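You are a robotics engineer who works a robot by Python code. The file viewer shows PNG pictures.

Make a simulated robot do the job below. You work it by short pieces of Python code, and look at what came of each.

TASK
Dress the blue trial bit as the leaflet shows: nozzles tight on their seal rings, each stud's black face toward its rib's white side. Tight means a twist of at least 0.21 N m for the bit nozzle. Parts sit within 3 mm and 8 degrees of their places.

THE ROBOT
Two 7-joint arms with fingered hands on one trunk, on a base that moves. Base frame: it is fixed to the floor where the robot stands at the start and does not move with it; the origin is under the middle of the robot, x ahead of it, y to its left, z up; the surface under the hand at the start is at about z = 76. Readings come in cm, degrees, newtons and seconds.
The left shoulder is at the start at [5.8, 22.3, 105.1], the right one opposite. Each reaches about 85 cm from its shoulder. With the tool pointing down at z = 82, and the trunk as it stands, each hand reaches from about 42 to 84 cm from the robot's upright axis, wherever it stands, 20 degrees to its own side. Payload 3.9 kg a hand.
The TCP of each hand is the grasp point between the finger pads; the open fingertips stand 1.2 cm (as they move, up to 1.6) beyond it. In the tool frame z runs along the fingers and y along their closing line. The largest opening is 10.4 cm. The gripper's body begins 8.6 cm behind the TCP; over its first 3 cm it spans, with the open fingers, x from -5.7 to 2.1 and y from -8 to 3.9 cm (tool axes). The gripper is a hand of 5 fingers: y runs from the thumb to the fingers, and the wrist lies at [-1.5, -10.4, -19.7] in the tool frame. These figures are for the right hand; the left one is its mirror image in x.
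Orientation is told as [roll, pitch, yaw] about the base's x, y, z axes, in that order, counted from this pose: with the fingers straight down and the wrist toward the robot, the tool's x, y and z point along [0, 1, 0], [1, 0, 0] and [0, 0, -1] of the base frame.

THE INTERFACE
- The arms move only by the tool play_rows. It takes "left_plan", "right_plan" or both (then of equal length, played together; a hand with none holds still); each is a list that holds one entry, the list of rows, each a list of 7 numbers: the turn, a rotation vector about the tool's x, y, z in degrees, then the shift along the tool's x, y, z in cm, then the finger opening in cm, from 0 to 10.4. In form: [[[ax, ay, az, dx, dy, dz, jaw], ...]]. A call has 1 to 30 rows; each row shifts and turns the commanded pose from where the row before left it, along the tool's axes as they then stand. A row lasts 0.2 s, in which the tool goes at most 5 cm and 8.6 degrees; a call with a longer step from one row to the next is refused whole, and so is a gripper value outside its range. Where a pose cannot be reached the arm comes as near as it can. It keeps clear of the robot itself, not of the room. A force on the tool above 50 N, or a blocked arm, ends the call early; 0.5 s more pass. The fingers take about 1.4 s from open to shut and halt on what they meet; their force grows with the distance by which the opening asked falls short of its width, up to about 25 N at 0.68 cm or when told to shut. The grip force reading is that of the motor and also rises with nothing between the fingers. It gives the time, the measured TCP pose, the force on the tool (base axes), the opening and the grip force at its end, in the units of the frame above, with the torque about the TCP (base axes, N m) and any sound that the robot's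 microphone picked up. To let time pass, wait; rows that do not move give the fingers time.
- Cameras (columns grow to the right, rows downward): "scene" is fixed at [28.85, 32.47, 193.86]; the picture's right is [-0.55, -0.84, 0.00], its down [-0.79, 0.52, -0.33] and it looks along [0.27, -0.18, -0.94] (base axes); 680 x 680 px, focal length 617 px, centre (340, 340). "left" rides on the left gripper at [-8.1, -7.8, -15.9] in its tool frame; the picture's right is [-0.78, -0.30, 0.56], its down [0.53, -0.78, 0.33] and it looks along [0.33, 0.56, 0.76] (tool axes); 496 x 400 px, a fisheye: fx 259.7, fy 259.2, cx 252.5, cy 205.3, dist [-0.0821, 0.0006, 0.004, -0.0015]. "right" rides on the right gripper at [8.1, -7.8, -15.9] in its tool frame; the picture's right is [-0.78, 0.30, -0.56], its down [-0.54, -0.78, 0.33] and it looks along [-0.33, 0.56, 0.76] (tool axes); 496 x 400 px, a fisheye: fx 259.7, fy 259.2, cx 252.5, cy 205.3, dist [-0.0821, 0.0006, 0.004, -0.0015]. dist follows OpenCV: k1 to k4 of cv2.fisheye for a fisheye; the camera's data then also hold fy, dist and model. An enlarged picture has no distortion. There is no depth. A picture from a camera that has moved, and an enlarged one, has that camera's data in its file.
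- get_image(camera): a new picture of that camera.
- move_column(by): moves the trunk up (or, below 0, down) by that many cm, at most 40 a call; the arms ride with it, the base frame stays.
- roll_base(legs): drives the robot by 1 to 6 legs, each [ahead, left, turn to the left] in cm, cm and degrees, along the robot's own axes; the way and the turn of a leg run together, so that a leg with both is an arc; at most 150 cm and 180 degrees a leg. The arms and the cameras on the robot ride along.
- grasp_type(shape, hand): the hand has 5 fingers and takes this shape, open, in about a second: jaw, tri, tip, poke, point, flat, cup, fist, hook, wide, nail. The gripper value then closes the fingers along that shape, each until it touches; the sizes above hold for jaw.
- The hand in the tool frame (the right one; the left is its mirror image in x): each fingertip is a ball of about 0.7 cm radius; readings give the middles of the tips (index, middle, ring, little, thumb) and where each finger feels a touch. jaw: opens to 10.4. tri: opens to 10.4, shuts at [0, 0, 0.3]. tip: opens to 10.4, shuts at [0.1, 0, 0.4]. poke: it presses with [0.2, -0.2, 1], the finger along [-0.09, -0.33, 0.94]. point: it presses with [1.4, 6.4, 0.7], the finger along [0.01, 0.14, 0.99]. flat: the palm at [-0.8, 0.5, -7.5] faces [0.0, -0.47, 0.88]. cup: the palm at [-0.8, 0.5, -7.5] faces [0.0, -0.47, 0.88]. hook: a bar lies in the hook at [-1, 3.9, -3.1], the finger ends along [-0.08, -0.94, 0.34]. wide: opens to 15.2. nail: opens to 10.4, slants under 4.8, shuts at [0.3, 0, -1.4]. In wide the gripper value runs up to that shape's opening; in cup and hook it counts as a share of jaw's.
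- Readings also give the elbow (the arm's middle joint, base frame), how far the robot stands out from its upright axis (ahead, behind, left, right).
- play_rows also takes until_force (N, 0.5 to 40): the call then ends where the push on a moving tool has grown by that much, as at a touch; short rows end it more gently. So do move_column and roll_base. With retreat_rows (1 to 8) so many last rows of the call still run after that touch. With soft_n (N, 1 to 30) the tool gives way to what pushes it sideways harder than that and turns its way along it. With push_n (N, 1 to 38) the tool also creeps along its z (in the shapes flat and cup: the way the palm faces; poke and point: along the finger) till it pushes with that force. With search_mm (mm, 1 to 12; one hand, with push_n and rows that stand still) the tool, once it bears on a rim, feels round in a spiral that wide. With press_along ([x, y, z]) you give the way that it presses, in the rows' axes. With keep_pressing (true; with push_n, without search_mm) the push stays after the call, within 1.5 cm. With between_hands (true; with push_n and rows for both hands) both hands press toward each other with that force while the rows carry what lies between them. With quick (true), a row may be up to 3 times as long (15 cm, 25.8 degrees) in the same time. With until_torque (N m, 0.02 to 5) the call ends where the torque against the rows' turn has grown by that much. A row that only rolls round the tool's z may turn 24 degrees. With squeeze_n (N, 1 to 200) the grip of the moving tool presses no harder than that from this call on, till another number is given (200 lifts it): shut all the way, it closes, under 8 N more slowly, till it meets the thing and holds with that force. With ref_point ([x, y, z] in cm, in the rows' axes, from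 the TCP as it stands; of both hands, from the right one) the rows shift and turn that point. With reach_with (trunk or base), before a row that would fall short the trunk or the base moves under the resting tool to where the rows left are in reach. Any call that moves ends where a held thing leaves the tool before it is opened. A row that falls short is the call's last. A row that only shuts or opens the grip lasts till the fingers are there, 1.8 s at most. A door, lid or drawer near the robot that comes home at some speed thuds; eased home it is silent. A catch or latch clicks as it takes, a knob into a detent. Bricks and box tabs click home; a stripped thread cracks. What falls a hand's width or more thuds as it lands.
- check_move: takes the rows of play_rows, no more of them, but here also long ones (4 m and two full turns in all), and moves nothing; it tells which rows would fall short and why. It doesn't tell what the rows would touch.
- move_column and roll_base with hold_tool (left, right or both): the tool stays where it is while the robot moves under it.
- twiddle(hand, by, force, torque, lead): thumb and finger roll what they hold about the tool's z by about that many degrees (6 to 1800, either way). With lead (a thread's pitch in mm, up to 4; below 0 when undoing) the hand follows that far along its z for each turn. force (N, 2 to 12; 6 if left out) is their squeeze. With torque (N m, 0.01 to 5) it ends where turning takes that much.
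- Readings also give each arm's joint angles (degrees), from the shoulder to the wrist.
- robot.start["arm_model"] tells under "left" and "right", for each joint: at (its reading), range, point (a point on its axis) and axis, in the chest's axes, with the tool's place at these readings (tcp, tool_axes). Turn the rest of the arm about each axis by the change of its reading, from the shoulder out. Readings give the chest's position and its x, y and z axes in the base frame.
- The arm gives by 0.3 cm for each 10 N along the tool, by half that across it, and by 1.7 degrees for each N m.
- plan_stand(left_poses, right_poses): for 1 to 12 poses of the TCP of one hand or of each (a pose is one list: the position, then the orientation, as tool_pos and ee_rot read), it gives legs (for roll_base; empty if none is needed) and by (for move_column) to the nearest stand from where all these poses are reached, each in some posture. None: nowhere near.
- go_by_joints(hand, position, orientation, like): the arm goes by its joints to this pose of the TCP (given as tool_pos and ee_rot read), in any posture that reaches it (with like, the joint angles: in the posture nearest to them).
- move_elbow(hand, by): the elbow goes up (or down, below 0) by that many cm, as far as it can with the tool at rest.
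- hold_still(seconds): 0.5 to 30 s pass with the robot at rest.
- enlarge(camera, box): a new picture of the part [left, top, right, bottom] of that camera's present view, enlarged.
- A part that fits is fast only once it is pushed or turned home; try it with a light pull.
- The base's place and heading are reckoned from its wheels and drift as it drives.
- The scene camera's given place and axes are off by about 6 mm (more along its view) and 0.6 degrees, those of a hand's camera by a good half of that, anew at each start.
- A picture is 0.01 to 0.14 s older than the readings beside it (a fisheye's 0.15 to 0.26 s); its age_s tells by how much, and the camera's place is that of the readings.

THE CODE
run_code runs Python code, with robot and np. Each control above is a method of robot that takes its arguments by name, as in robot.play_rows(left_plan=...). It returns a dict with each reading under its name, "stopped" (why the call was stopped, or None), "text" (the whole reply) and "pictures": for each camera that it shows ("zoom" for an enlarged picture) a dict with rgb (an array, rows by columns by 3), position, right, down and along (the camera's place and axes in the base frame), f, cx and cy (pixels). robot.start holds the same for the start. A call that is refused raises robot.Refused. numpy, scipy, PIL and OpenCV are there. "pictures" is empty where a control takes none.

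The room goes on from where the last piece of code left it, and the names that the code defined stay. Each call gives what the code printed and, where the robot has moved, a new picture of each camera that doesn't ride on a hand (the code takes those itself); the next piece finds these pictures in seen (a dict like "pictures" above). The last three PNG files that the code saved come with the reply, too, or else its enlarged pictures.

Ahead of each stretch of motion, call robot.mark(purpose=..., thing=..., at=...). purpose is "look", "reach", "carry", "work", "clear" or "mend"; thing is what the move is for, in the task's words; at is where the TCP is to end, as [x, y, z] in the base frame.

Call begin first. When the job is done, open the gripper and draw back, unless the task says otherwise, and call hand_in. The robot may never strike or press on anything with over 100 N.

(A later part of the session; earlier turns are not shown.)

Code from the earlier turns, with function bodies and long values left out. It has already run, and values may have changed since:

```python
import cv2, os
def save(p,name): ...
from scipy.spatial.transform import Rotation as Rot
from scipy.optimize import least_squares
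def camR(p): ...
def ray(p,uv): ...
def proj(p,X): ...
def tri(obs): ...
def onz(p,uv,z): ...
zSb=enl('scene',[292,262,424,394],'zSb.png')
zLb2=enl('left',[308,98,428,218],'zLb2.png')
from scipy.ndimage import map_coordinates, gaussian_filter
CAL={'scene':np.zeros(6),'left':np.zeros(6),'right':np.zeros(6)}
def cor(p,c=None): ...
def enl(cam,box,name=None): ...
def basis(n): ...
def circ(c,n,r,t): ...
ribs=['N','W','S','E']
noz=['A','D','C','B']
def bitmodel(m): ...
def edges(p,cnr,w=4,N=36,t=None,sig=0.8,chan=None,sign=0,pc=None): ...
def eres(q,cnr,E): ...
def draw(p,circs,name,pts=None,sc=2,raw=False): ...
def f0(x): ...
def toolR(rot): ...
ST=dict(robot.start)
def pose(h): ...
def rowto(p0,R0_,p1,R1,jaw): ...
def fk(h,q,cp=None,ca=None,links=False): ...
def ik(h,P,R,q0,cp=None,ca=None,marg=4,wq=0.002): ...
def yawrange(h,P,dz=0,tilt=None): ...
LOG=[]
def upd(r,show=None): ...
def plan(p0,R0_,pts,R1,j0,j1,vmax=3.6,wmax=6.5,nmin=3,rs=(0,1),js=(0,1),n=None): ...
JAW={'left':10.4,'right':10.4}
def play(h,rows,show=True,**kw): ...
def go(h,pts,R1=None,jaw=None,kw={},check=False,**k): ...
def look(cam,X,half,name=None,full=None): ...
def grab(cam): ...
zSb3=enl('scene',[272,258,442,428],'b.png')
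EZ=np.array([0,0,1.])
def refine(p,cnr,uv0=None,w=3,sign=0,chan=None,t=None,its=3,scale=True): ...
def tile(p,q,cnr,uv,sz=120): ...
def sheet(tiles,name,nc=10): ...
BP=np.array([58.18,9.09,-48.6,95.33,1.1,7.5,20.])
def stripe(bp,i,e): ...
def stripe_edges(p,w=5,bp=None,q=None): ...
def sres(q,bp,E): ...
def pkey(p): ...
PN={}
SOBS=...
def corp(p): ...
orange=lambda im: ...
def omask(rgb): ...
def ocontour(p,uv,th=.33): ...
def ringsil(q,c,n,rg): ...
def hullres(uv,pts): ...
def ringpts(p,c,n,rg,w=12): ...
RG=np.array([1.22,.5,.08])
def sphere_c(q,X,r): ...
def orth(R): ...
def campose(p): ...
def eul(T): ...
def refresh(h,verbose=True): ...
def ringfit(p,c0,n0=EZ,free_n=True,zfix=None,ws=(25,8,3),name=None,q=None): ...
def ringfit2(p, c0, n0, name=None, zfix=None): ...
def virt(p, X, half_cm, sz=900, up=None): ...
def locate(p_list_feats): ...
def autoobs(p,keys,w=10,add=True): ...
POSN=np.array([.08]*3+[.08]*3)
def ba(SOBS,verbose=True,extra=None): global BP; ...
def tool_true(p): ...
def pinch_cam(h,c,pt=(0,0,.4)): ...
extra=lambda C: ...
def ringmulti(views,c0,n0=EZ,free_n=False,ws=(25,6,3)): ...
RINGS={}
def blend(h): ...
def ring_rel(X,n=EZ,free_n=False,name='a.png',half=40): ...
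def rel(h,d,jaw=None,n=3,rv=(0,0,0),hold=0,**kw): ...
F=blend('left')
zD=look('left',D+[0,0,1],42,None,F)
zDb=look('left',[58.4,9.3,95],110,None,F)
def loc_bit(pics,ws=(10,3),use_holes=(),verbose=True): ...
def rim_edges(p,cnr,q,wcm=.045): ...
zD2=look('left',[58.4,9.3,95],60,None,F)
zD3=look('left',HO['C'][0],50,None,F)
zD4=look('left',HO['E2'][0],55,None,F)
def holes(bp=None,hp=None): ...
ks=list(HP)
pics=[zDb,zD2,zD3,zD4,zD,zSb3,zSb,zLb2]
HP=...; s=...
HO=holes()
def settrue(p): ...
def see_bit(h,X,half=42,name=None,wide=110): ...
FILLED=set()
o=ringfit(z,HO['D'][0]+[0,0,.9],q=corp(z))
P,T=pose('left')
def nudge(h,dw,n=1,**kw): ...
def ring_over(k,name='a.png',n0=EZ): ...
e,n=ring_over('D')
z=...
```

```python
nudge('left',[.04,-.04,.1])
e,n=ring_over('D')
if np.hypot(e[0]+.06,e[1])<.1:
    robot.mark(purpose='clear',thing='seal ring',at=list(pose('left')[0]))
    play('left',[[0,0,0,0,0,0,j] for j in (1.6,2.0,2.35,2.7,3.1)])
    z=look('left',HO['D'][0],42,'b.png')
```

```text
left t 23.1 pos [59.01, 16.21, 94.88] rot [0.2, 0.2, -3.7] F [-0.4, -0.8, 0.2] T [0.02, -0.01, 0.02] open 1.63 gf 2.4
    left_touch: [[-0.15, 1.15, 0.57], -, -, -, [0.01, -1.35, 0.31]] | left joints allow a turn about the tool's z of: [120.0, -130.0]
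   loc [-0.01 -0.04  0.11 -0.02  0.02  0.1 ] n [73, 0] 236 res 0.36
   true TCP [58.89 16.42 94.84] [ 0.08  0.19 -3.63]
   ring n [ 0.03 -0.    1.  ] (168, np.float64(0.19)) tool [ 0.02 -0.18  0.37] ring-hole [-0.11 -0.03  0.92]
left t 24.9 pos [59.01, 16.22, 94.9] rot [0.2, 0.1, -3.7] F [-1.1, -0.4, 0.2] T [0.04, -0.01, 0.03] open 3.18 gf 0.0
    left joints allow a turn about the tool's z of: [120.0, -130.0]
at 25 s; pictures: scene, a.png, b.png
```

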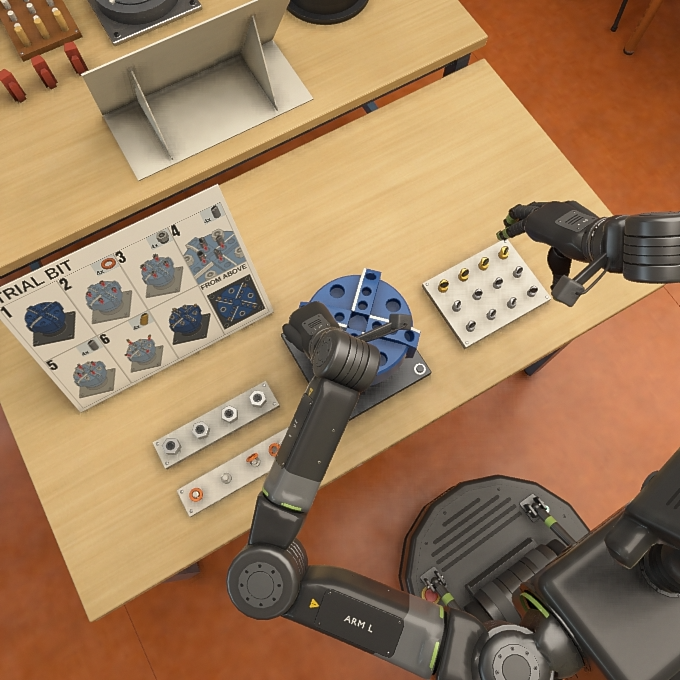

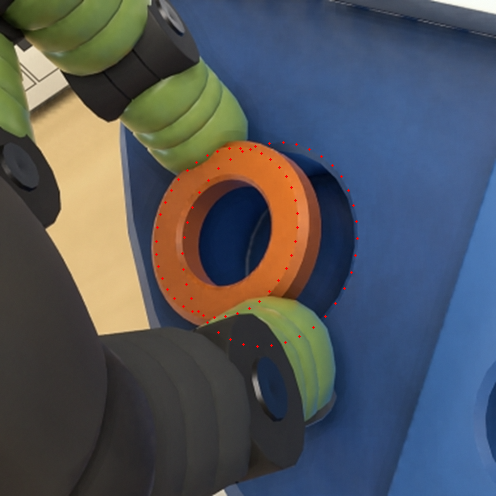

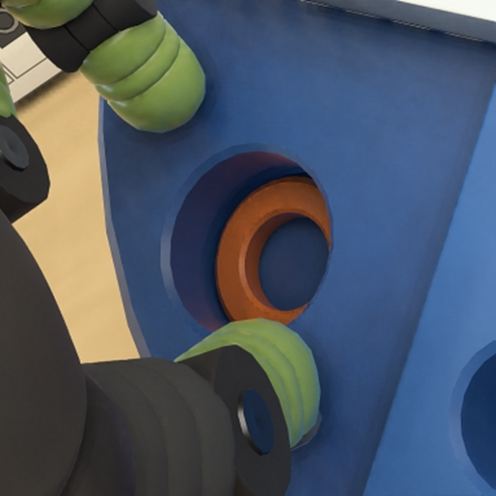

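```python
def ring_in_hole(k,z,zb=None):
    q=corp(z); best=None; cs,m=ocontour(z,None,th=.3); A=np.vstack(cs)[::4]; out=[]
    for dz in np.arange(0,2,.02):
        c=HO[k][0]-EZ*dz; r=hullres(ringsil(q,c,EZ,RG),A); out.append((np.exp(-(r/1.5)**2).sum(),dz))
    return max(out)
FILLED.add('D')
z,zb=see_bit('left',HO['D'][0]); print('ring centre below face',ring_in_hole('D',z))
def leave_bit_to(X,R1,jaw,top=99.3,mid=(54,32),**k):
    P=pose('left')[0]; X=np.array(X)
    return go('left',[P+[0,0,2.5],np.r_[P[:2],top+1],np.r_[(P[:2]+np.array([56,24]))/2,top+1.5],np.r_[mid,top],X+[0,-.5,9],X+[0,0,3],X],R1,jaw=jaw,check=True,**k)
robot.mark(purpose='reach',thing='seal ring',at=list(RINGS['R1']+[0,0,.4]))
leave_bit_to(RINGS['R1']+[0,0,2.2],toolR([0,0,-4]),3.4,mid=(53,38))
d,n,z=ring_rel(RINGS['R1'])
```

```text
loc [ 0.04  0.    0.03 -0.01 -0.09  0.06] n [71, 0] 234 res 0.32
   true TCP [58.94 16.36 94.93] [ 0.16  0.21 -3.64]
ring centre below face (np.float64(74.14922146108216), np.float64(0.06))
left t 30.1 pos [52.18, 48.69, 80.0] rot [-0.3, -0.1, -3.8] F [0.4, 0.9, -0.7] T [0.02, -0.03, 0.02] open 3.4 gf 0.1
    left joints allow a turn about the tool's z of: [110.0, -190.0]
   rows 20 err [ 0.24 -0.08 -0.21] [-0.31 -0.08  0.2 ] q [73.0, 82.4, -69.3, 93.5, 80.8, -47.6, 9.3]
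ring [51.85 48.82 78.19] [-0.  0.  1.] 228 0.16 in tool [-0.01 -0.19  1.86] [-0.01  0.   -1.  ]
at 30 s; pictures: scene, a.png
```

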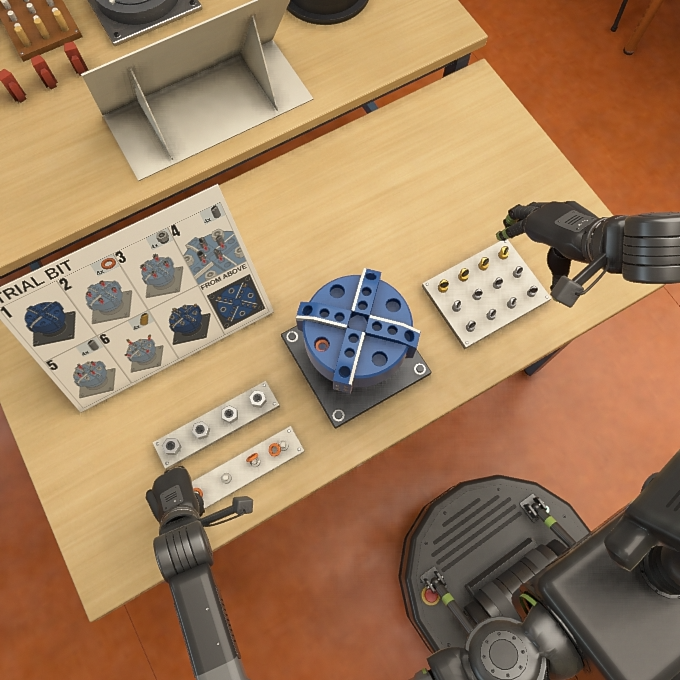

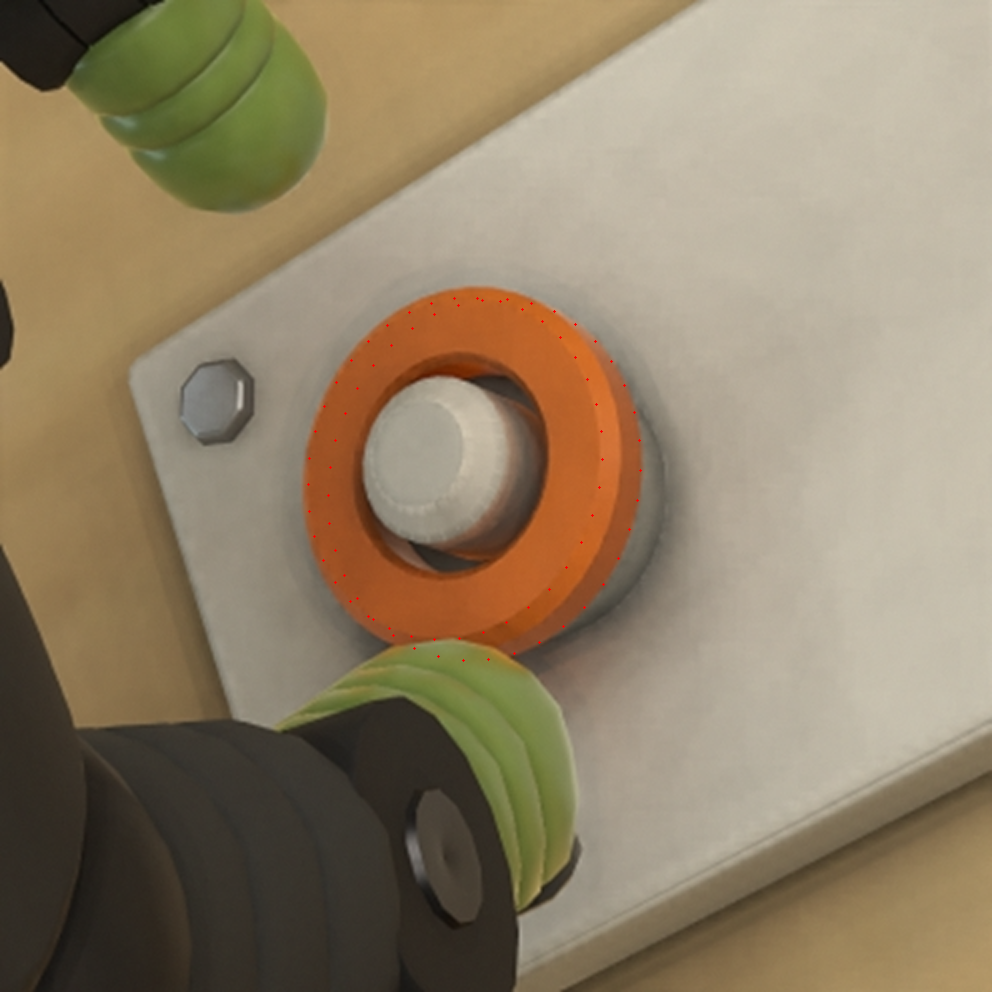

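```python
def pick_ring(d,X,n=EZ,zt=.40,sq=3):
    dd=np.array(d)+.14*np.array([.4,.4,.82])-[0,-.06,zt]
    rel('left',dd,jaw=3.1,n=3)
    d,nn,z=ring_rel(X,n,name='b.png')
    if abs(d[2]-zt)<.2 and abs(d[:2]).max()<.22:
        play('left',[[0,0,0,0,0,0,0]],squeeze_n=sq); f=np.array(ST['left_fingertips']); print(f[[0,4]])
        d,nn,z=ring_rel(X,n,free_n=True); return f[0,1]-f[4,1]>3.15
    return False
ok=pick_ring(d,RINGS['R1']); print(ok)
def carry_ring(k,R1=None,dz=2.6,first=None):
    P=pose('left')[0]; X=HO[k][0]
    robot.mark(purpose='carry',thing='seal ring',at=list(X+[0,0,1.4]))
    go('left',[P+[0,0,3] if first is None else P+first,P+[0,0,9],[53,min(P[1],36),98],[55,22,101.5],X+[0,0,7.5],X+[0,0,4.5],X+[0,0,dz]],toolR([0,0,-4]) if R1 is None else R1,check=True,rs=(.1,.9))
if ok:
    carry_ring('A'); e,n=ring_over('A','c.png')
```

```text
left t 31.2 pos [52.07, 48.81, 78.43] rot [-0.3, -0.1, -3.8] F [0.3, 0.8, 0.8] T [0.04, 0.02, 0.02] open 3.07 gf 0.0
    left joints allow a turn about the tool's z of: [110.0, -190.0]
ring [51.81 48.67 78.19] [0.   0.01 1.  ] 269 0.2 in tool [-0.06 -0.11  0.27] [ 0.  0. -1.]
left t 32.5 pos [52.09, 48.8, 78.45] rot [-0.3, -0.1, -3.8] F [0.0, 0.2, 0.2] T [0.01, 0.0, -0.01] open 1.82 gf 2.6
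    left_touch: [[-0.03, 1.05, 0.35], -, -, -, [-0.02, -1.21, 0.31]] | left joints allow a turn about the tool's z of: [110.0, -190.0]
[[-0.02  1.65  0.42]
 [ 0.   -1.79  0.32]]
ring [51.79 48.65 78.21] [0.01 0.01 1.  ] 195 0.15 in tool [-0.07 -0.15  0.27] [ 0.01  0.01 -1.  ]
True
left t 38.0 pos [65.38, 8.84, 96.11] rot [0.2, -0.1, -4.3] F [-0.3, 0.9, 0.1] T [-0.04, 0.01, -0.02] open 1.82 gf 2.8
    left_touch: [[-0.08, 1.1, 0.4], -, -, -, [0.05, -1.19, 0.33]] | left joints allow a turn about the tool's z of: [90.0, -90.0]
   rows 23 err [-0.15  0.02 -0.04] [ 0.19 -0.11 -0.3 ] q [101.1, 23.1, -72.2, 78.2, 59.4, -83.7, 47.6]
   loc [ 0.1  -0.02 -0.07  0.05 -0.07 -0.02] n [72, 8] 218 res 0.29
   true TCP [65.35  8.72 96.15] [ 0.24  0.03 -4.26]
   ring n [ 0.03 -0.04  1.  ] (166, np.float64(0.16)) tool [-0.04 -0.06  0.41] ring-hole [-0.23 -0.13  2.19]
at 38 s; pictures: scene, b.png, a.png, c.png
```

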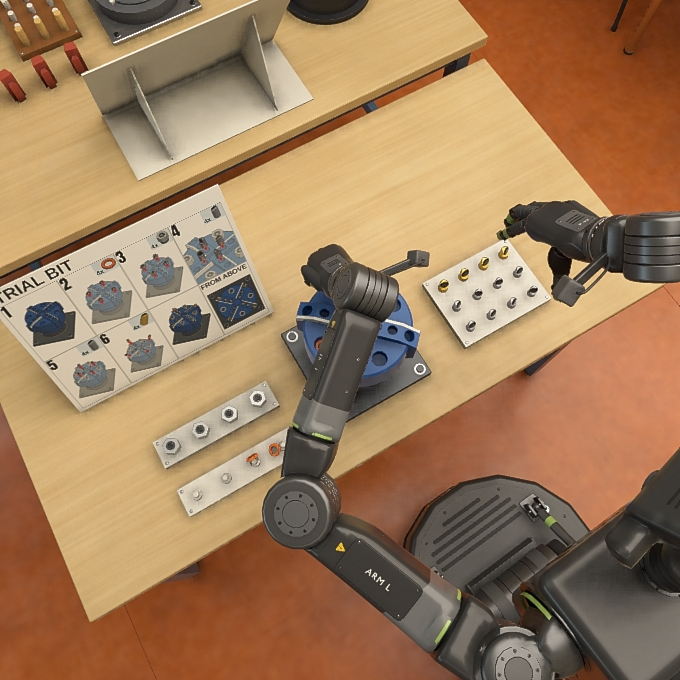

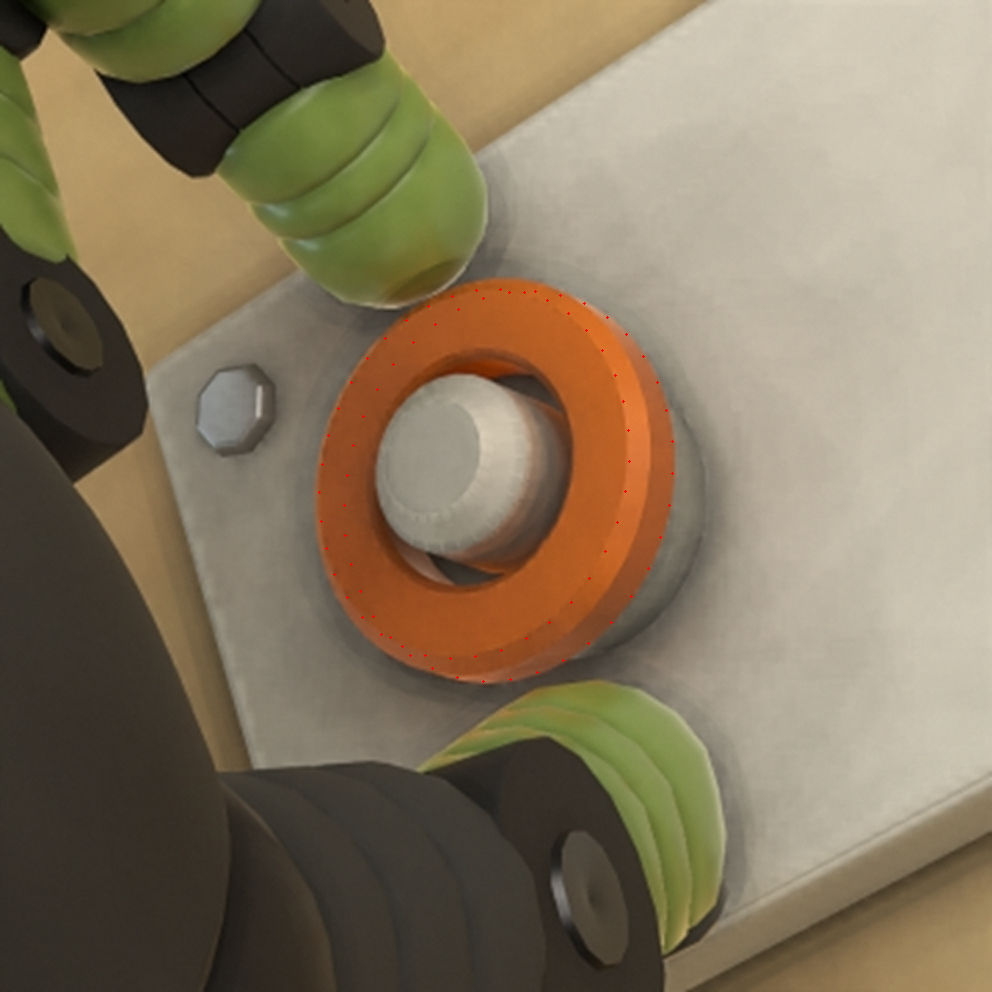

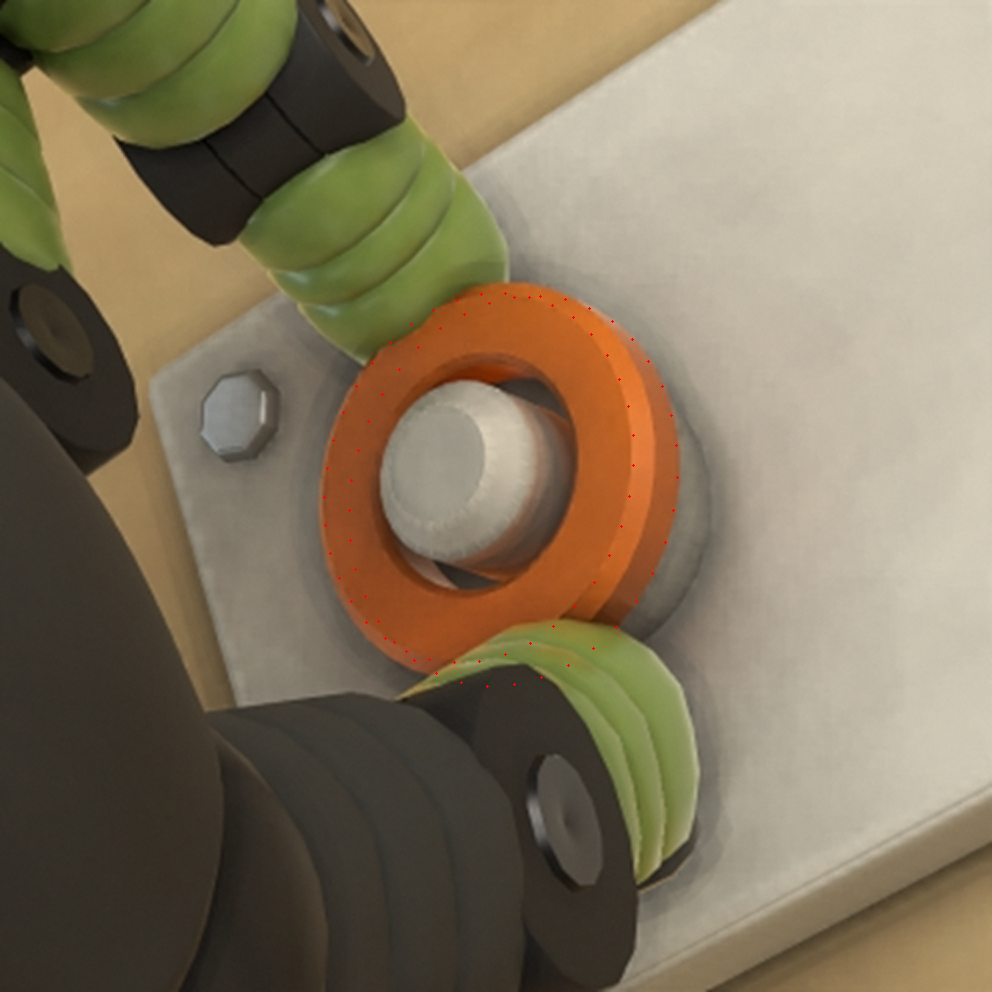

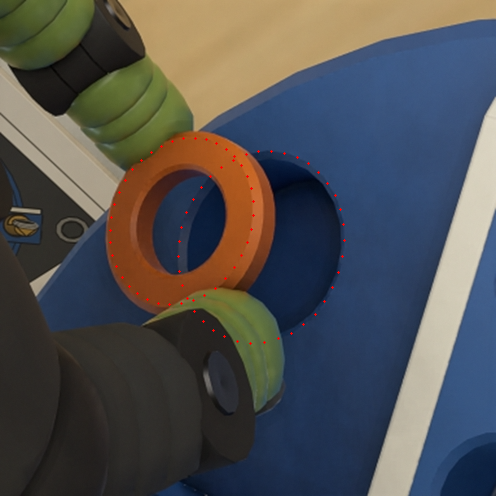

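```python
PAN=[]
_draw=draw
def draw(p,circs,name,pts=None,sc=1,raw=False):
    im=_draw(p,circs,None,pts,1 if name in('a.png','b.png','c.png') else sc,raw)
    if name in('a.png','b.png','c.png'): PAN.append(im)
    elif name: save(im,name)
    return im
def show(n=3,sz=496):
    ims=[cv2.resize(i,(sz,sz),interpolation=cv2.INTER_AREA) for i in PAN[-n:]]; PAN.clear()
    if ims: save(np.hstack(ims),'pan.png')
def drop_ring(k,e,zc=.93,bias=-.03):
    T=pose('left')[1]; aim=T[:,1]*bias+[0,0,zc]
    nudge('left',aim-e,n=3)
    e,n=ring_over(k)
    if np.hypot(*(e-aim)[:2])>.11:
        nudge('left',np.r_[(aim-e)[:2]*1.1,max(0,(aim-e)[2])]); e,n=ring_over(k)
    if np.hypot(*(e-aim)[:2])<=.11:
        robot.mark(purpose='clear',thing='seal ring',at=list(pose('left')[0]))
        play('left',[[0,0,0,0,0,0,j] for j in (1.8,2.2,2.6,3.1)])
        z=look('left',HO[k][0],42); PAN.append(z['rgb']); FILLED.add(k); return True
print(drop_ring('A',e)); 
a=look('scene',HO['D'][0],20); PAN.append(a['rgb']); show()
```

```text
left t 38.9 pos [65.42, 8.92, 94.74] rot [0.2, -0.1, -4.3] F [0.1, -0.1, 0.6] T [0.02, -0.01, 0.02] open 1.82 gf 3.2
    left_touch: [[0.07, 1.22, 0.45], -, -, -, [0.0, -1.13, 0.31]] | left joints allow a turn about the tool's z of: [90.0, -90.0]
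   loc [ 0.2   0.09  0.   -0.13 -0.26 -0.2 ] n [67, 4] 172 res 0.33
   true TCP [65.47  8.91 94.98] [ 0.16  0.14 -4.22]
   ring n [ 0.03 -0.05  1.  ] (174, np.float64(0.28)) tool [-0.02 -0.02  0.48] ring-hole [-0.08  0.08  0.96]
left t 40.8 pos [65.42, 8.91, 94.73] rot [0.2, -0.1, -4.3] F [0.1, 0.1, 0.1] T [0.02, 0.04, -0.03] open 2.98 gf 0.0
    left joints allow a turn about the tool's z of: [90.0, -90.0]
True
at 41 s; pictures: scene, pan.png
```

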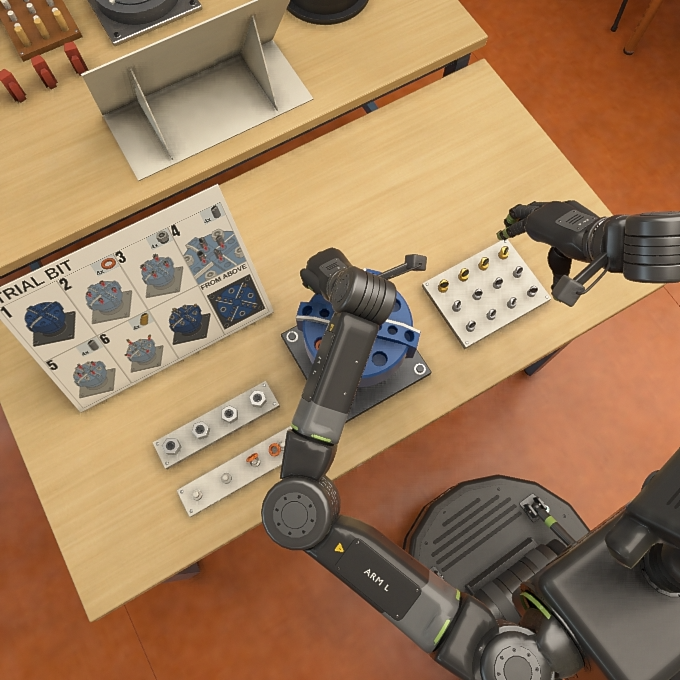

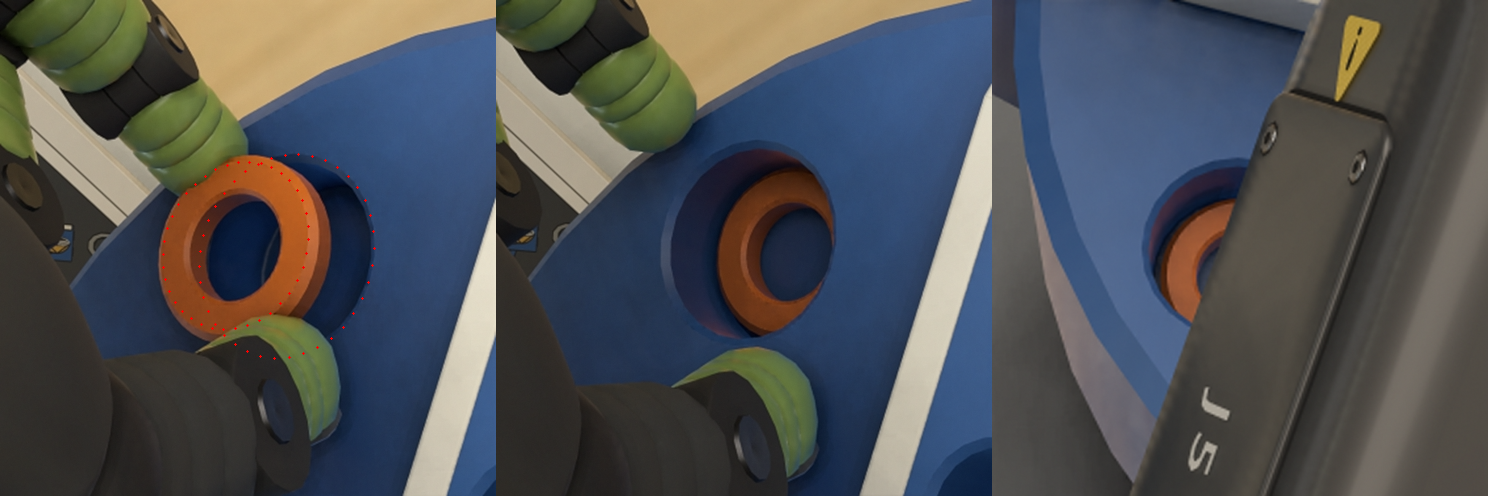

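```python
c4,n4,_=RINGS['R4']
def tilted(yaw,ang):
    T=toolR([0,0,yaw]); return Rot.from_rotvec(T[:,1]*np.radians(ang)).as_matrix()@T
y4=np.degrees(np.arctan2(n4[1],n4[0]))-90; T4=tilted(y4,-16); print(y4,-T4[:,2],n4)
robot.mark(purpose='reach',thing='seal ring',at=list(c4-T4[:,2]*.5))
z,zb=see_bit('left',HO['A'][0])
leave_bit_to(c4-T4[:,2]*2.4,T4,3.4,mid=(52,32),rs=(.2,.95))
d,n,z=ring_rel(c4,n4,free_n=True); show()
```

```text
-13.74198210844996 [0.07 0.27 0.96] [0.09 0.39 0.92]
   loc [ 0.08  0.13 -0.   -0.07 -0.11 -0.08] n [63, 8] 169 res 0.4
   true TCP [65.43  8.97 94.81] [ 0.16  0.05 -4.27]
left t 45.5 pos [51.16, 33.01, 79.94] rot [-15.8, 0.1, -13.7] F [-0.3, -0.3, -0.3] T [-0.02, 0.03, -0.01] open 3.23 gf 0.0
    left joints allow a turn about the tool's z of: [160.0, -170.0]
   rows 19 err [ 0.01 -0.22 -0.03] [0.22 0.05 0.04] q [69.4, 75.8, -66.2, 103.3, 88.2, -47.0, 15.2]
ring [50.94 32.46 77.79] [0.1  0.4  0.91] 242 0.31 in tool [-0.04 -0.08  2.23] [ 0.15  0.   -0.99]
at 46 s; pictures: scene, pan.png
```

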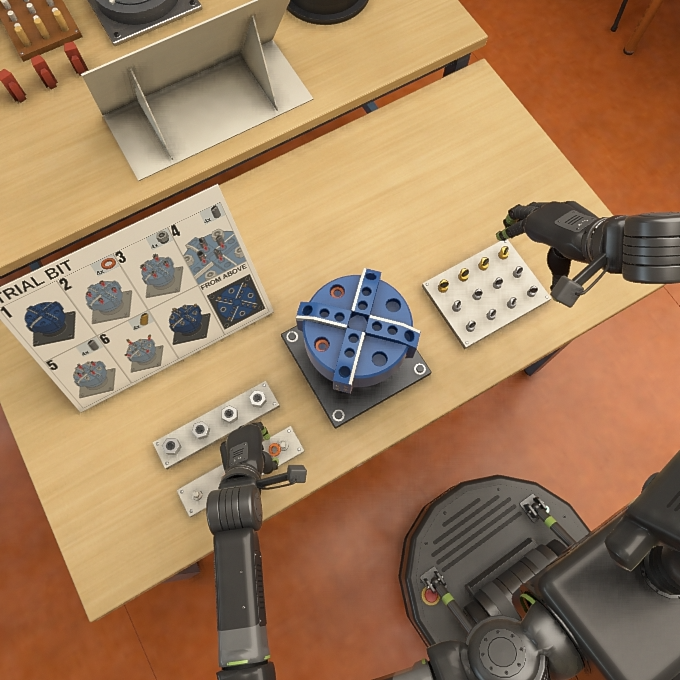

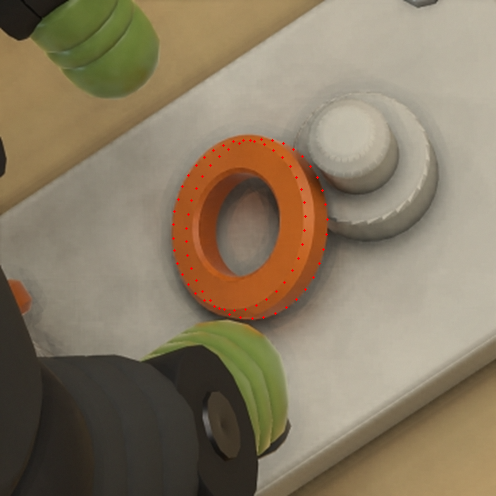

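```python
def hole_depth(k):
    a=look('scene',HO[k][0],16); q=corp(a); best=[]
    for dz in np.arange(.3,2,.03):
        t=np.linspace(0,2*np.pi,60); e=proj(q,circ(HO[k][0]-EZ*dz,EZ,.9,t)); i=proj(q,circ(HO[k][0]-EZ*(dz+.1),EZ,.62,t)); o=proj(q,circ(HO[k][0]-EZ*(dz+.08),EZ,1.25,t))
        m=omask(a['rgb']); sm=lambda u:map_coordinates(m,[u[:,1],u[:,0]],order=1)
        best.append(((sm(e)-sm(i)-sm(o)).mean(),dz))
    dz=max(best)[1]; draw(q,[HO[k],(HO[k][0]-EZ*dz,EZ,1.1),(HO[k][0]-EZ*dz,EZ,.78)],'a.png',raw=True); return dz
print('ring top below face',hole_depth('D'),hole_depth('A')); p2=PAN[-1]
ok=pick_ring(d,c4,n4,zt=.5); print(ok); PAN.append(p2); show()
```

```text
ring top below face 1.1099999999999992 0.8399999999999994
left t 46.6 pos [51.15, 32.64, 78.24] rot [-15.8, -0.2, -13.6] F [0.2, 1.7, 3.4] T [0.0, 0.02, 0.03] open 2.97 gf 0.1
    left_touch: [[0.52, 2.4, 1.22], -, -, -, [0.61, -2.62, 1.11]] | left joints allow a turn about the tool's z of: [160.0, -170.0]
ring [50.93 32.56 77.74] [0.09 0.4  0.91] 260 0.38 in tool [ 0.07 -0.23  0.51] [ 0.15 -0.   -0.99]
False
at 47 s; pictures: scene, pan.png
```

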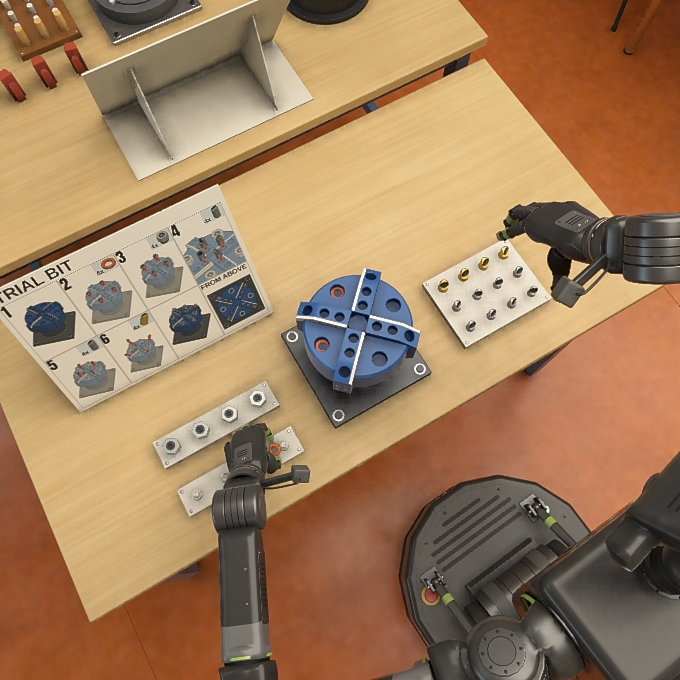

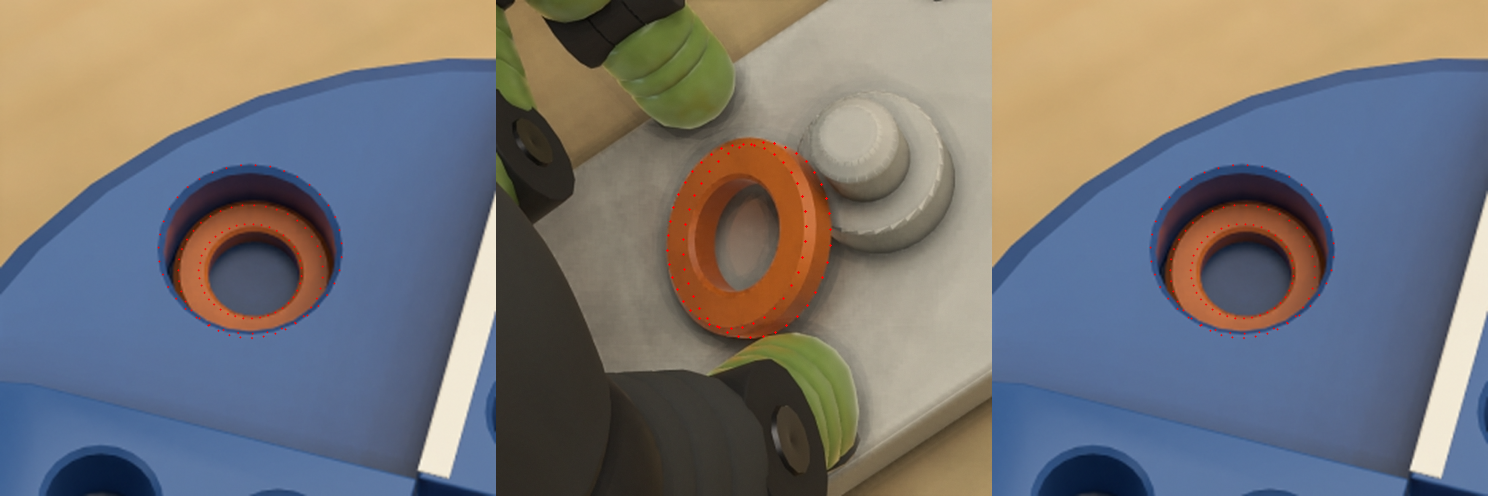

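```python
play('left',[[0,0,0,0,-.1,-.05,3.1],[0,0,0,0,0,0,0]],squeeze_n=4.5); f=np.array(ST['left_fingertips']); print(f[[0,4]])
d,n,z=ring_rel(c4,n4,free_n=True); show()
```

```text
left t 47.9 pos [51.17, 32.7, 78.29] rot [-15.8, 0.1, -13.7] F [-0.2, 0.7, 0.8] T [0.03, 0.02, 0.01] open 2.3 gf 3.8
    left_touch: [[-0.25, 1.29, 0.52], -, -, -, [0.1, -1.12, 0.33]] | left joints allow a turn about the tool's z of: [160.0, -170.0]
[[-0.09  1.8   0.37]
 [-0.07 -1.74  0.34]]
ring [51.23 32.62 77.49] [0.12 0.38 0.92] 216 0.27 in tool [0.14 0.1  0.7 ] [ 0.13  0.03 -0.99]
at 48 s; pictures: scene, pan.png
```

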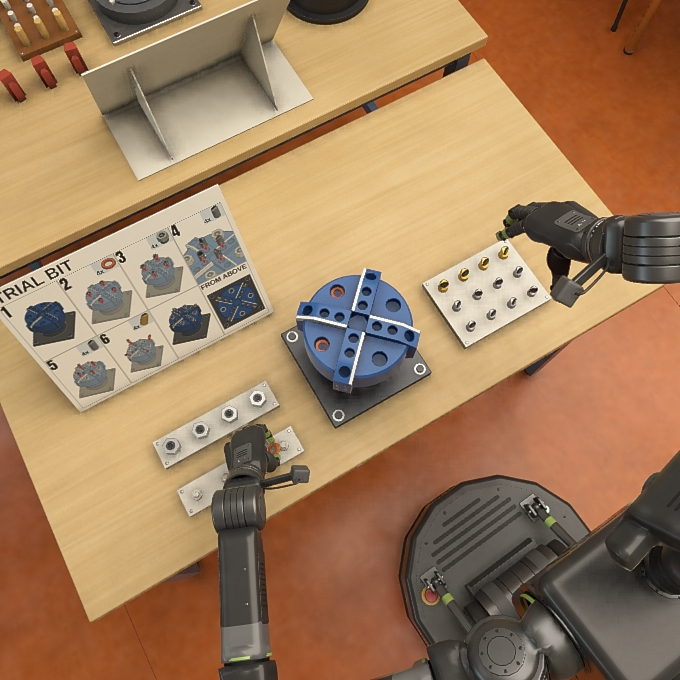

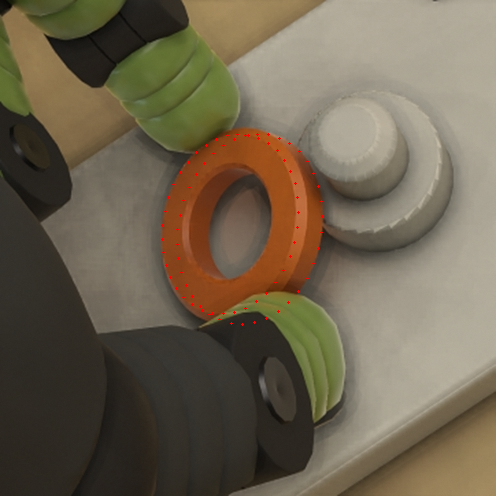

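```python
def ring_over(k,name='a.png',n0=None,d0=(0,-.1,.42)):
    z,zb=see_bit('left',HO[k][0]+[0,0,.6]); P,T=pose('left')
    o=ringfit(z,P+T@np.array(D0),T@N0,q=corp(z)); print('   ring n',o[1],o[2:],'tool',T.T@(o[0]-P),T.T@o[1],'ring-hole',o[0]-HO[k][0])
    draw(corp(z),[HO[k],(o[0]+o[1]*.23,o[1],1.1)],name,raw=True,sc=1); return o[0]-HO[k][0],o[1]
D0=np.array([.08,0,.58]);N0=np.array([.13,.03,-.99])
carry_ring('B',tilted(-8,7.5),dz=2.8,first=-pose('left')[1][:,2]*3)
print(np.array(ST['left_fingertips'])[[0,4]])
e,n=ring_over('B'); show()
```

```text
STOPPED: stopped in row 4 (left hand): the held thing left the tool; the commanded pose is now the measured one
left t 49.1 pos [51.23, 32.95, 79.54] rot [-15.9, 0.1, -13.7] F [0.3, 0.1, -0.7] T [0.01, 0.01, -0.05] open 0.59 gf 0.1
    left joints allow a turn about the tool's z of: [160.0, -170.0] | stopped in row 4 (left hand): the held thing left the tool; the commanded pose is now the measured one
   rows 21 err [ -6.64  30.84 -16.81] [-22.97   4.5   -5.6 ] q [68.4, 75.7, -65.5, 103.5, 87.6, -46.7, 15.5]
[[-0.1   1.17  0.38]
 [ 0.01 -1.18  0.27]]
   loc [ 0.06 -0.05  0.02  0.03  0.06  0.03] n [19, 8] 10 res 0.24
   true TCP [51.08 32.88 79.54] [-15.94   0.08 -13.65]
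numpy/_core/fromnumeric.py:3860: RuntimeWarning: Mean of empty slice.
  return _methods._mean(a, axis=axis, dtype=dtype,
numpy/_core/_methods.py:144: RuntimeWarning: invalid value encountered in scalar divide
  ret = ret.dtype.type(ret / rcount)
   ring n [0.12 0.38 0.92] (0, np.float64(nan)) tool [ 0.08 -0.    0.58] [ 0.13  0.03 -0.99] ring-hole [ -6.82  30.69 -14.59]
at 49 s; pictures: scene, pan.png
```

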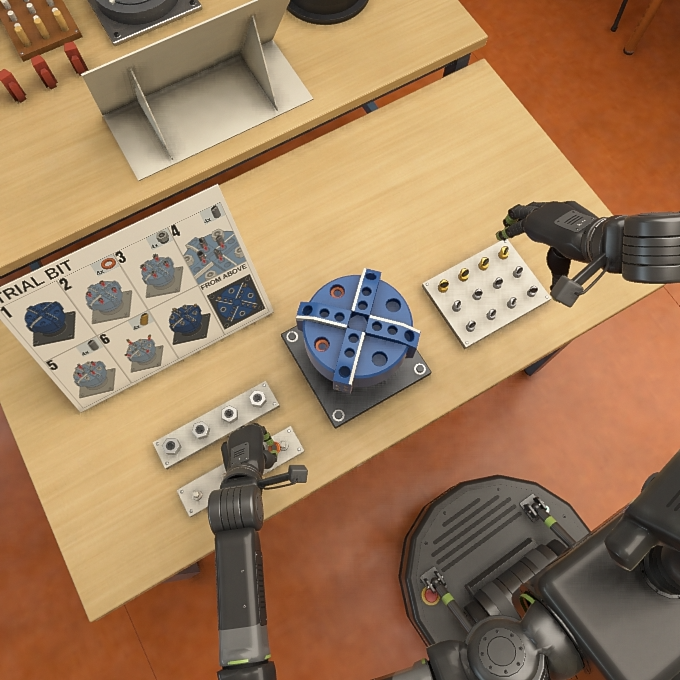

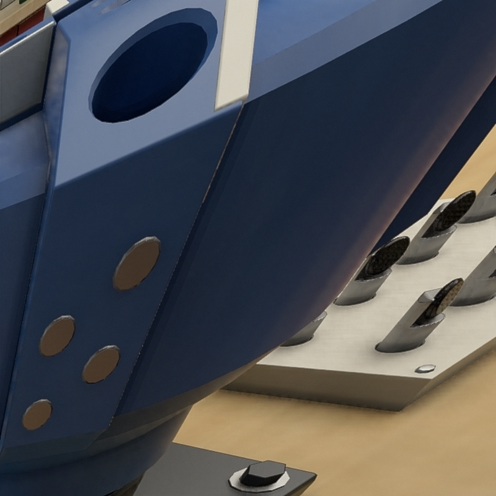

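```python
F=grab('left'); zq=look('left',c4+[0,.5,0],48,None,F); PAN.append(zq['rgb'])
zr=look('right',c4+[0,.5,0],9); PAN.append(virt(zr,c4+[0,.5,0],3.2,496)['rgb'])
zs=look('scene',c4+[0,.5,0],22); PAN.append(zs['rgb']); show(); print(np.array(ST['left_fingertips']))
```

```text
[[-0.1   1.17  0.38]
 [ 1.   -0.41 -4.69]
 [ 2.45 -0.82 -5.55]
 [ 3.67 -0.78 -6.19]
 [ 0.01 -1.18  0.27]]
at 49 s; pictures: pan.png
```

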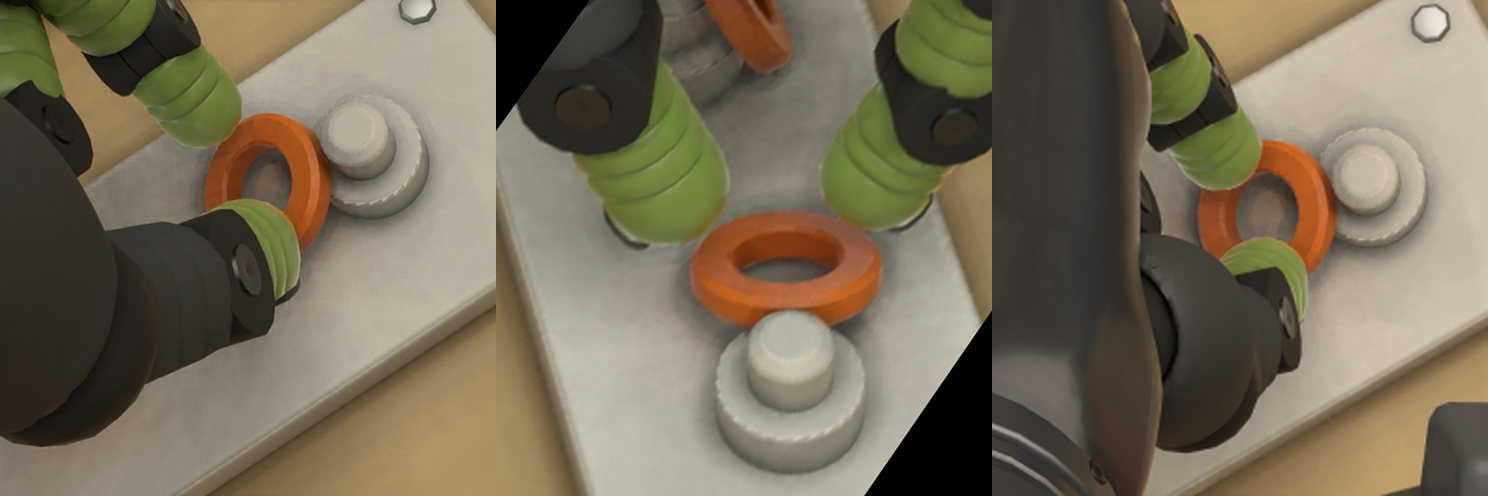

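```python
def go(h,pts,R1=None,jaw=None,kw={},check=False,**k):
    p,R=pose(h); R1=R if R1 is None else R1
    rows,poses=plan(p,R,pts,R1,JAW[h],JAW[h] if jaw is None else jaw,**k)
    if check:
        c=robot.check_move(**{h+'_plan':[rows[:30]]})
        if 'every row is in reach' not in c['text']: print(c['text']); raise Exception('reach')
    for i in range(0,len(rows),30):
        r=play(h,rows[i:i+30],**kw)
        if r['stopped'] and 'until_force' not in kw: raise Exception('stopped')
    p,R=pose(h); print('   rows',len(rows),'err',p-poses[-1][0],np.degrees(Rot.from_matrix(R@poses[-1][1].T).as_rotvec()),'q',ST[h+'_joint angles'])
    return r
def upd(r,show=None):
    for k,v in r.items():
        if k not in('pictures',): ST[k]=v
    LOG.append({k:v for k,v in r.items() if k!='pictures'})
    if r.get('stopped'): print('STOPPED:',r['stopped'])
    if show: 
        h=show; print(h,'t',r['clock'],'pos',r[h+'_tool_pos'],'rot',r[h+'_ee_rot'],'F',r[h+'_force'],'T',r[h+'_ft_torque'],'open',r[h+'_opening'],'gf',r[h+'_grip_force'])
        known=('clock','left_','right_','trunk travel','robot x','stands out','chest ','left joints','right joints','stopped in')
        ex=[l for l in r['text'].split('\n') if not l.startswith(known) or 'touch' in l or h+'_mean' in l]
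        if ex: print('   ',' | '.join(ex))
    return r
robot.mark(purpose='mend',thing='seal ring',at=list(c4+[0,0,3.6]))
JAW['left']=1.2
go('left',[c4+[0,0,3.6]],toolR([0,0,y4]),jaw=3.4,vmax=1.5)
upd(robot.grasp_type(shape='nail',hand='left'),'left'); JAW['left']=10.4
print(np.array(ST['left_fingertips']))
play('left',[[0,0,0,0,0,0,3.4]]); print(np.array(ST['left_fingertips']))
F=blend('left'); P,T=pose('left'); tips=[P+T@np.array(f) for f in ST['left_fingertips']]
zq=look('left',P,62,None,F); draw(zq,[sphere_c(cor(zq),X,.7) for X in tips],'a.png')
zr=look('right',P+[0,0,1],12); v=virt(zr,P+[0,0,1],4.5,496); draw(v,[sphere_c(v,X,.7) for X in tips],'a.png',raw=True); show(2,620)
```

```text
left t 51.0 pos [51.01, 32.62, 81.24] rot [0.0, 0.1, -13.6] F [-0.1, -0.7, 1.1] T [0.0, 0.0, -0.02] open 3.05 gf 0.0
   rows 4 err [ 0.02  0.03 -0.02] [0.02 0.1  0.14] q [72.5, 73.6, -65.9, 112.6, 65.9, -57.5, 28.4]
left t 51.9 pos [51.01, 32.61, 81.24] rot [0.0, 0.1, -13.7] F [-0.6, -0.5, -0.4] T [0.02, 0.02, 0.01] open 10.27 gf 0.1
[[ 0.03  5.83  0.33]
 [ 1.   -0.41 -4.69]
 [ 2.45 -0.82 -5.55]
 [ 3.7  -0.81 -6.21]
 [-0.07 -5.77  0.25]]
left t 54.0 pos [51.01, 32.61, 81.24] rot [0.0, 0.1, -13.6] F [0.2, -0.2, -0.8] T [-0.02, 0.0, 0.0] open 3.33 gf 0.1
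    left_mean force: [-0.27, -0.04, -0.17]
[[-0.34  2.09 -1.53]
 [ 0.92 -0.37 -4.9 ]
 [ 2.41 -0.73 -5.8 ]
 [ 3.58 -0.75 -6.36]
 [-0.23 -2.35 -1.47]]
at 54 s; pictures: scene, pan.png
```

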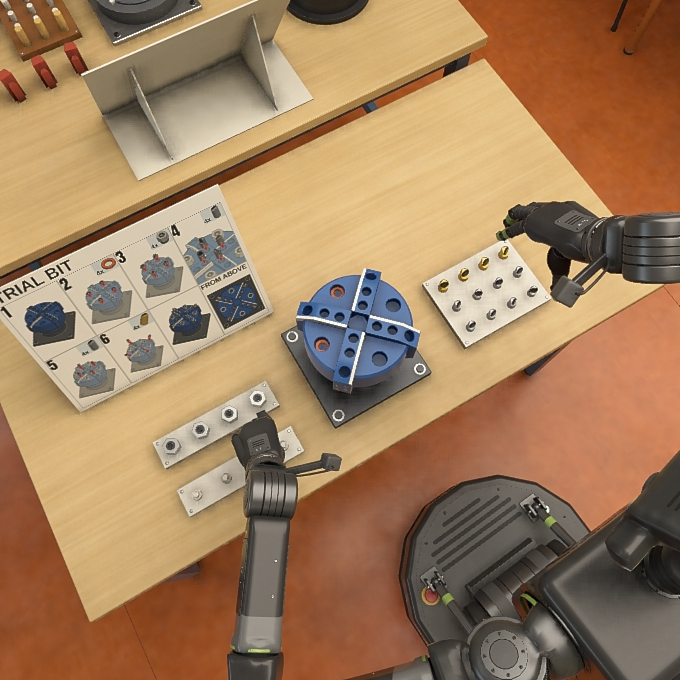

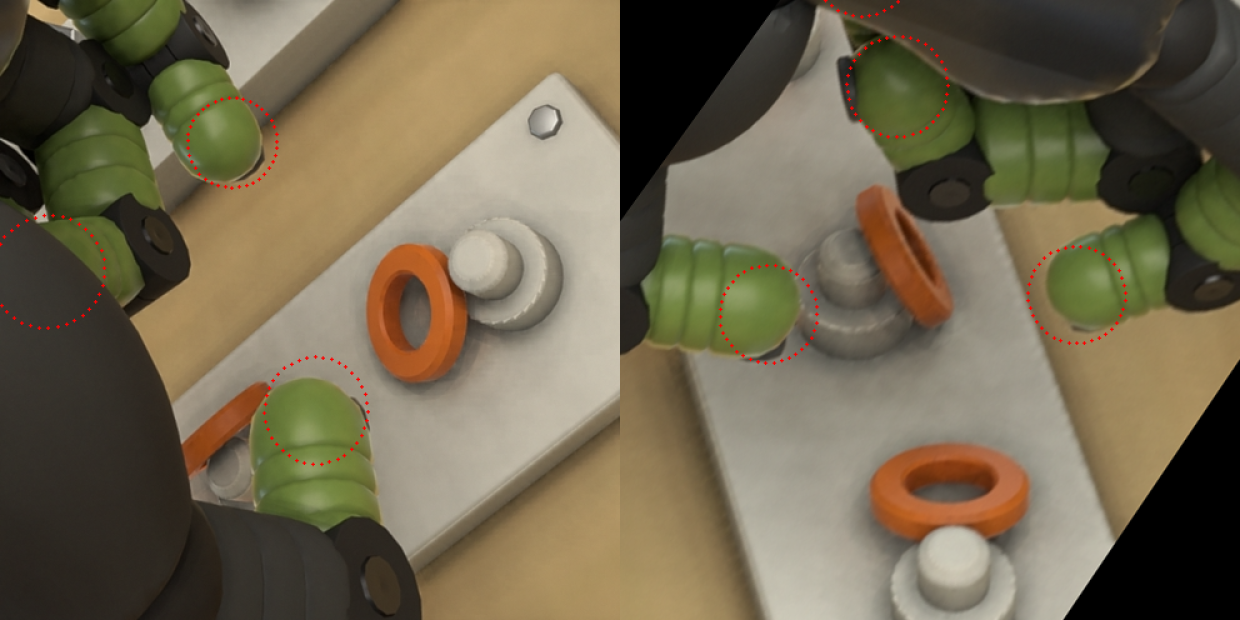

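```python
d,n,z=ring_rel(c4,n4,free_n=True)
P,T=pose('left'); d2=T.T@(c4-P); print(d2); d=(d+.14*np.array([.4,.4,.82])+d2)/2
pin=np.array([-.29,-.1,-1.5]); dd=d-pin; print(dd)
robot.mark(purpose='mend',thing='seal ring',at=list(P+T@dd))
rel('left',[dd[0],dd[1],dd[2]-.6],n=5)
d,n,z=ring_rel(c4,n4,free_n=True)
play('left',[[0,0,0,0,0,.2,3.4]]*5,until_force=3); print(np.array(ST['left_fingertips'])[[0,4]])
d,n,z=ring_rel(c4,n4,free_n=True)
zr=look('right',c4,9); PAN.append(virt(zr,c4,3.2,496)['rgb']); show()
```

```text
ring [51.33 32.45 77.79] [0.11 0.39 0.92] 199 0.18 in tool [-0.07  0.28  3.56] [ 0.4   0.01 -0.92]
[-0.02 -0.07  3.67]
[0.27 0.23 5.17]
left t 55.5 pos [51.4, 32.72, 76.62] rot [0.2, 0.0, -13.7] F [-0.6, -0.4, -0.1] T [0.0, -0.02, 0.0] open 3.47 gf 0.0
ring [51.27 32.47 77.68] [0.11 0.4  0.91] 241 0.25 in tool [-0.37 -0.02 -1.05] [ 0.41  0.02 -0.91]
STOPPED: stopped in row 5 (left hand): the force on the tool changed by as much as was asked; the commanded pose now lies on the row's line, as far along as the tool got
left t 57.0 pos [51.41, 32.8, 76.32] rot [0.2, -0.2, -13.6] F [0.5, -1.8, 2.7] T [0.01, -0.06, -0.02] open 3.33 gf 0.0
    left_touch: [[-0.46, 1.97, -0.62], -, -, -, -]
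[[-0.21  2.33 -1.41]
 [-0.15 -2.5  -1.51]]
ring [51.2  32.53 77.93] [0.11 0.4  0.91] 244 0.23 in tool [-0.39 -0.08 -1.49] [ 0.42  0.02 -0.91]
at 57 s; pictures: scene, pan.png
```

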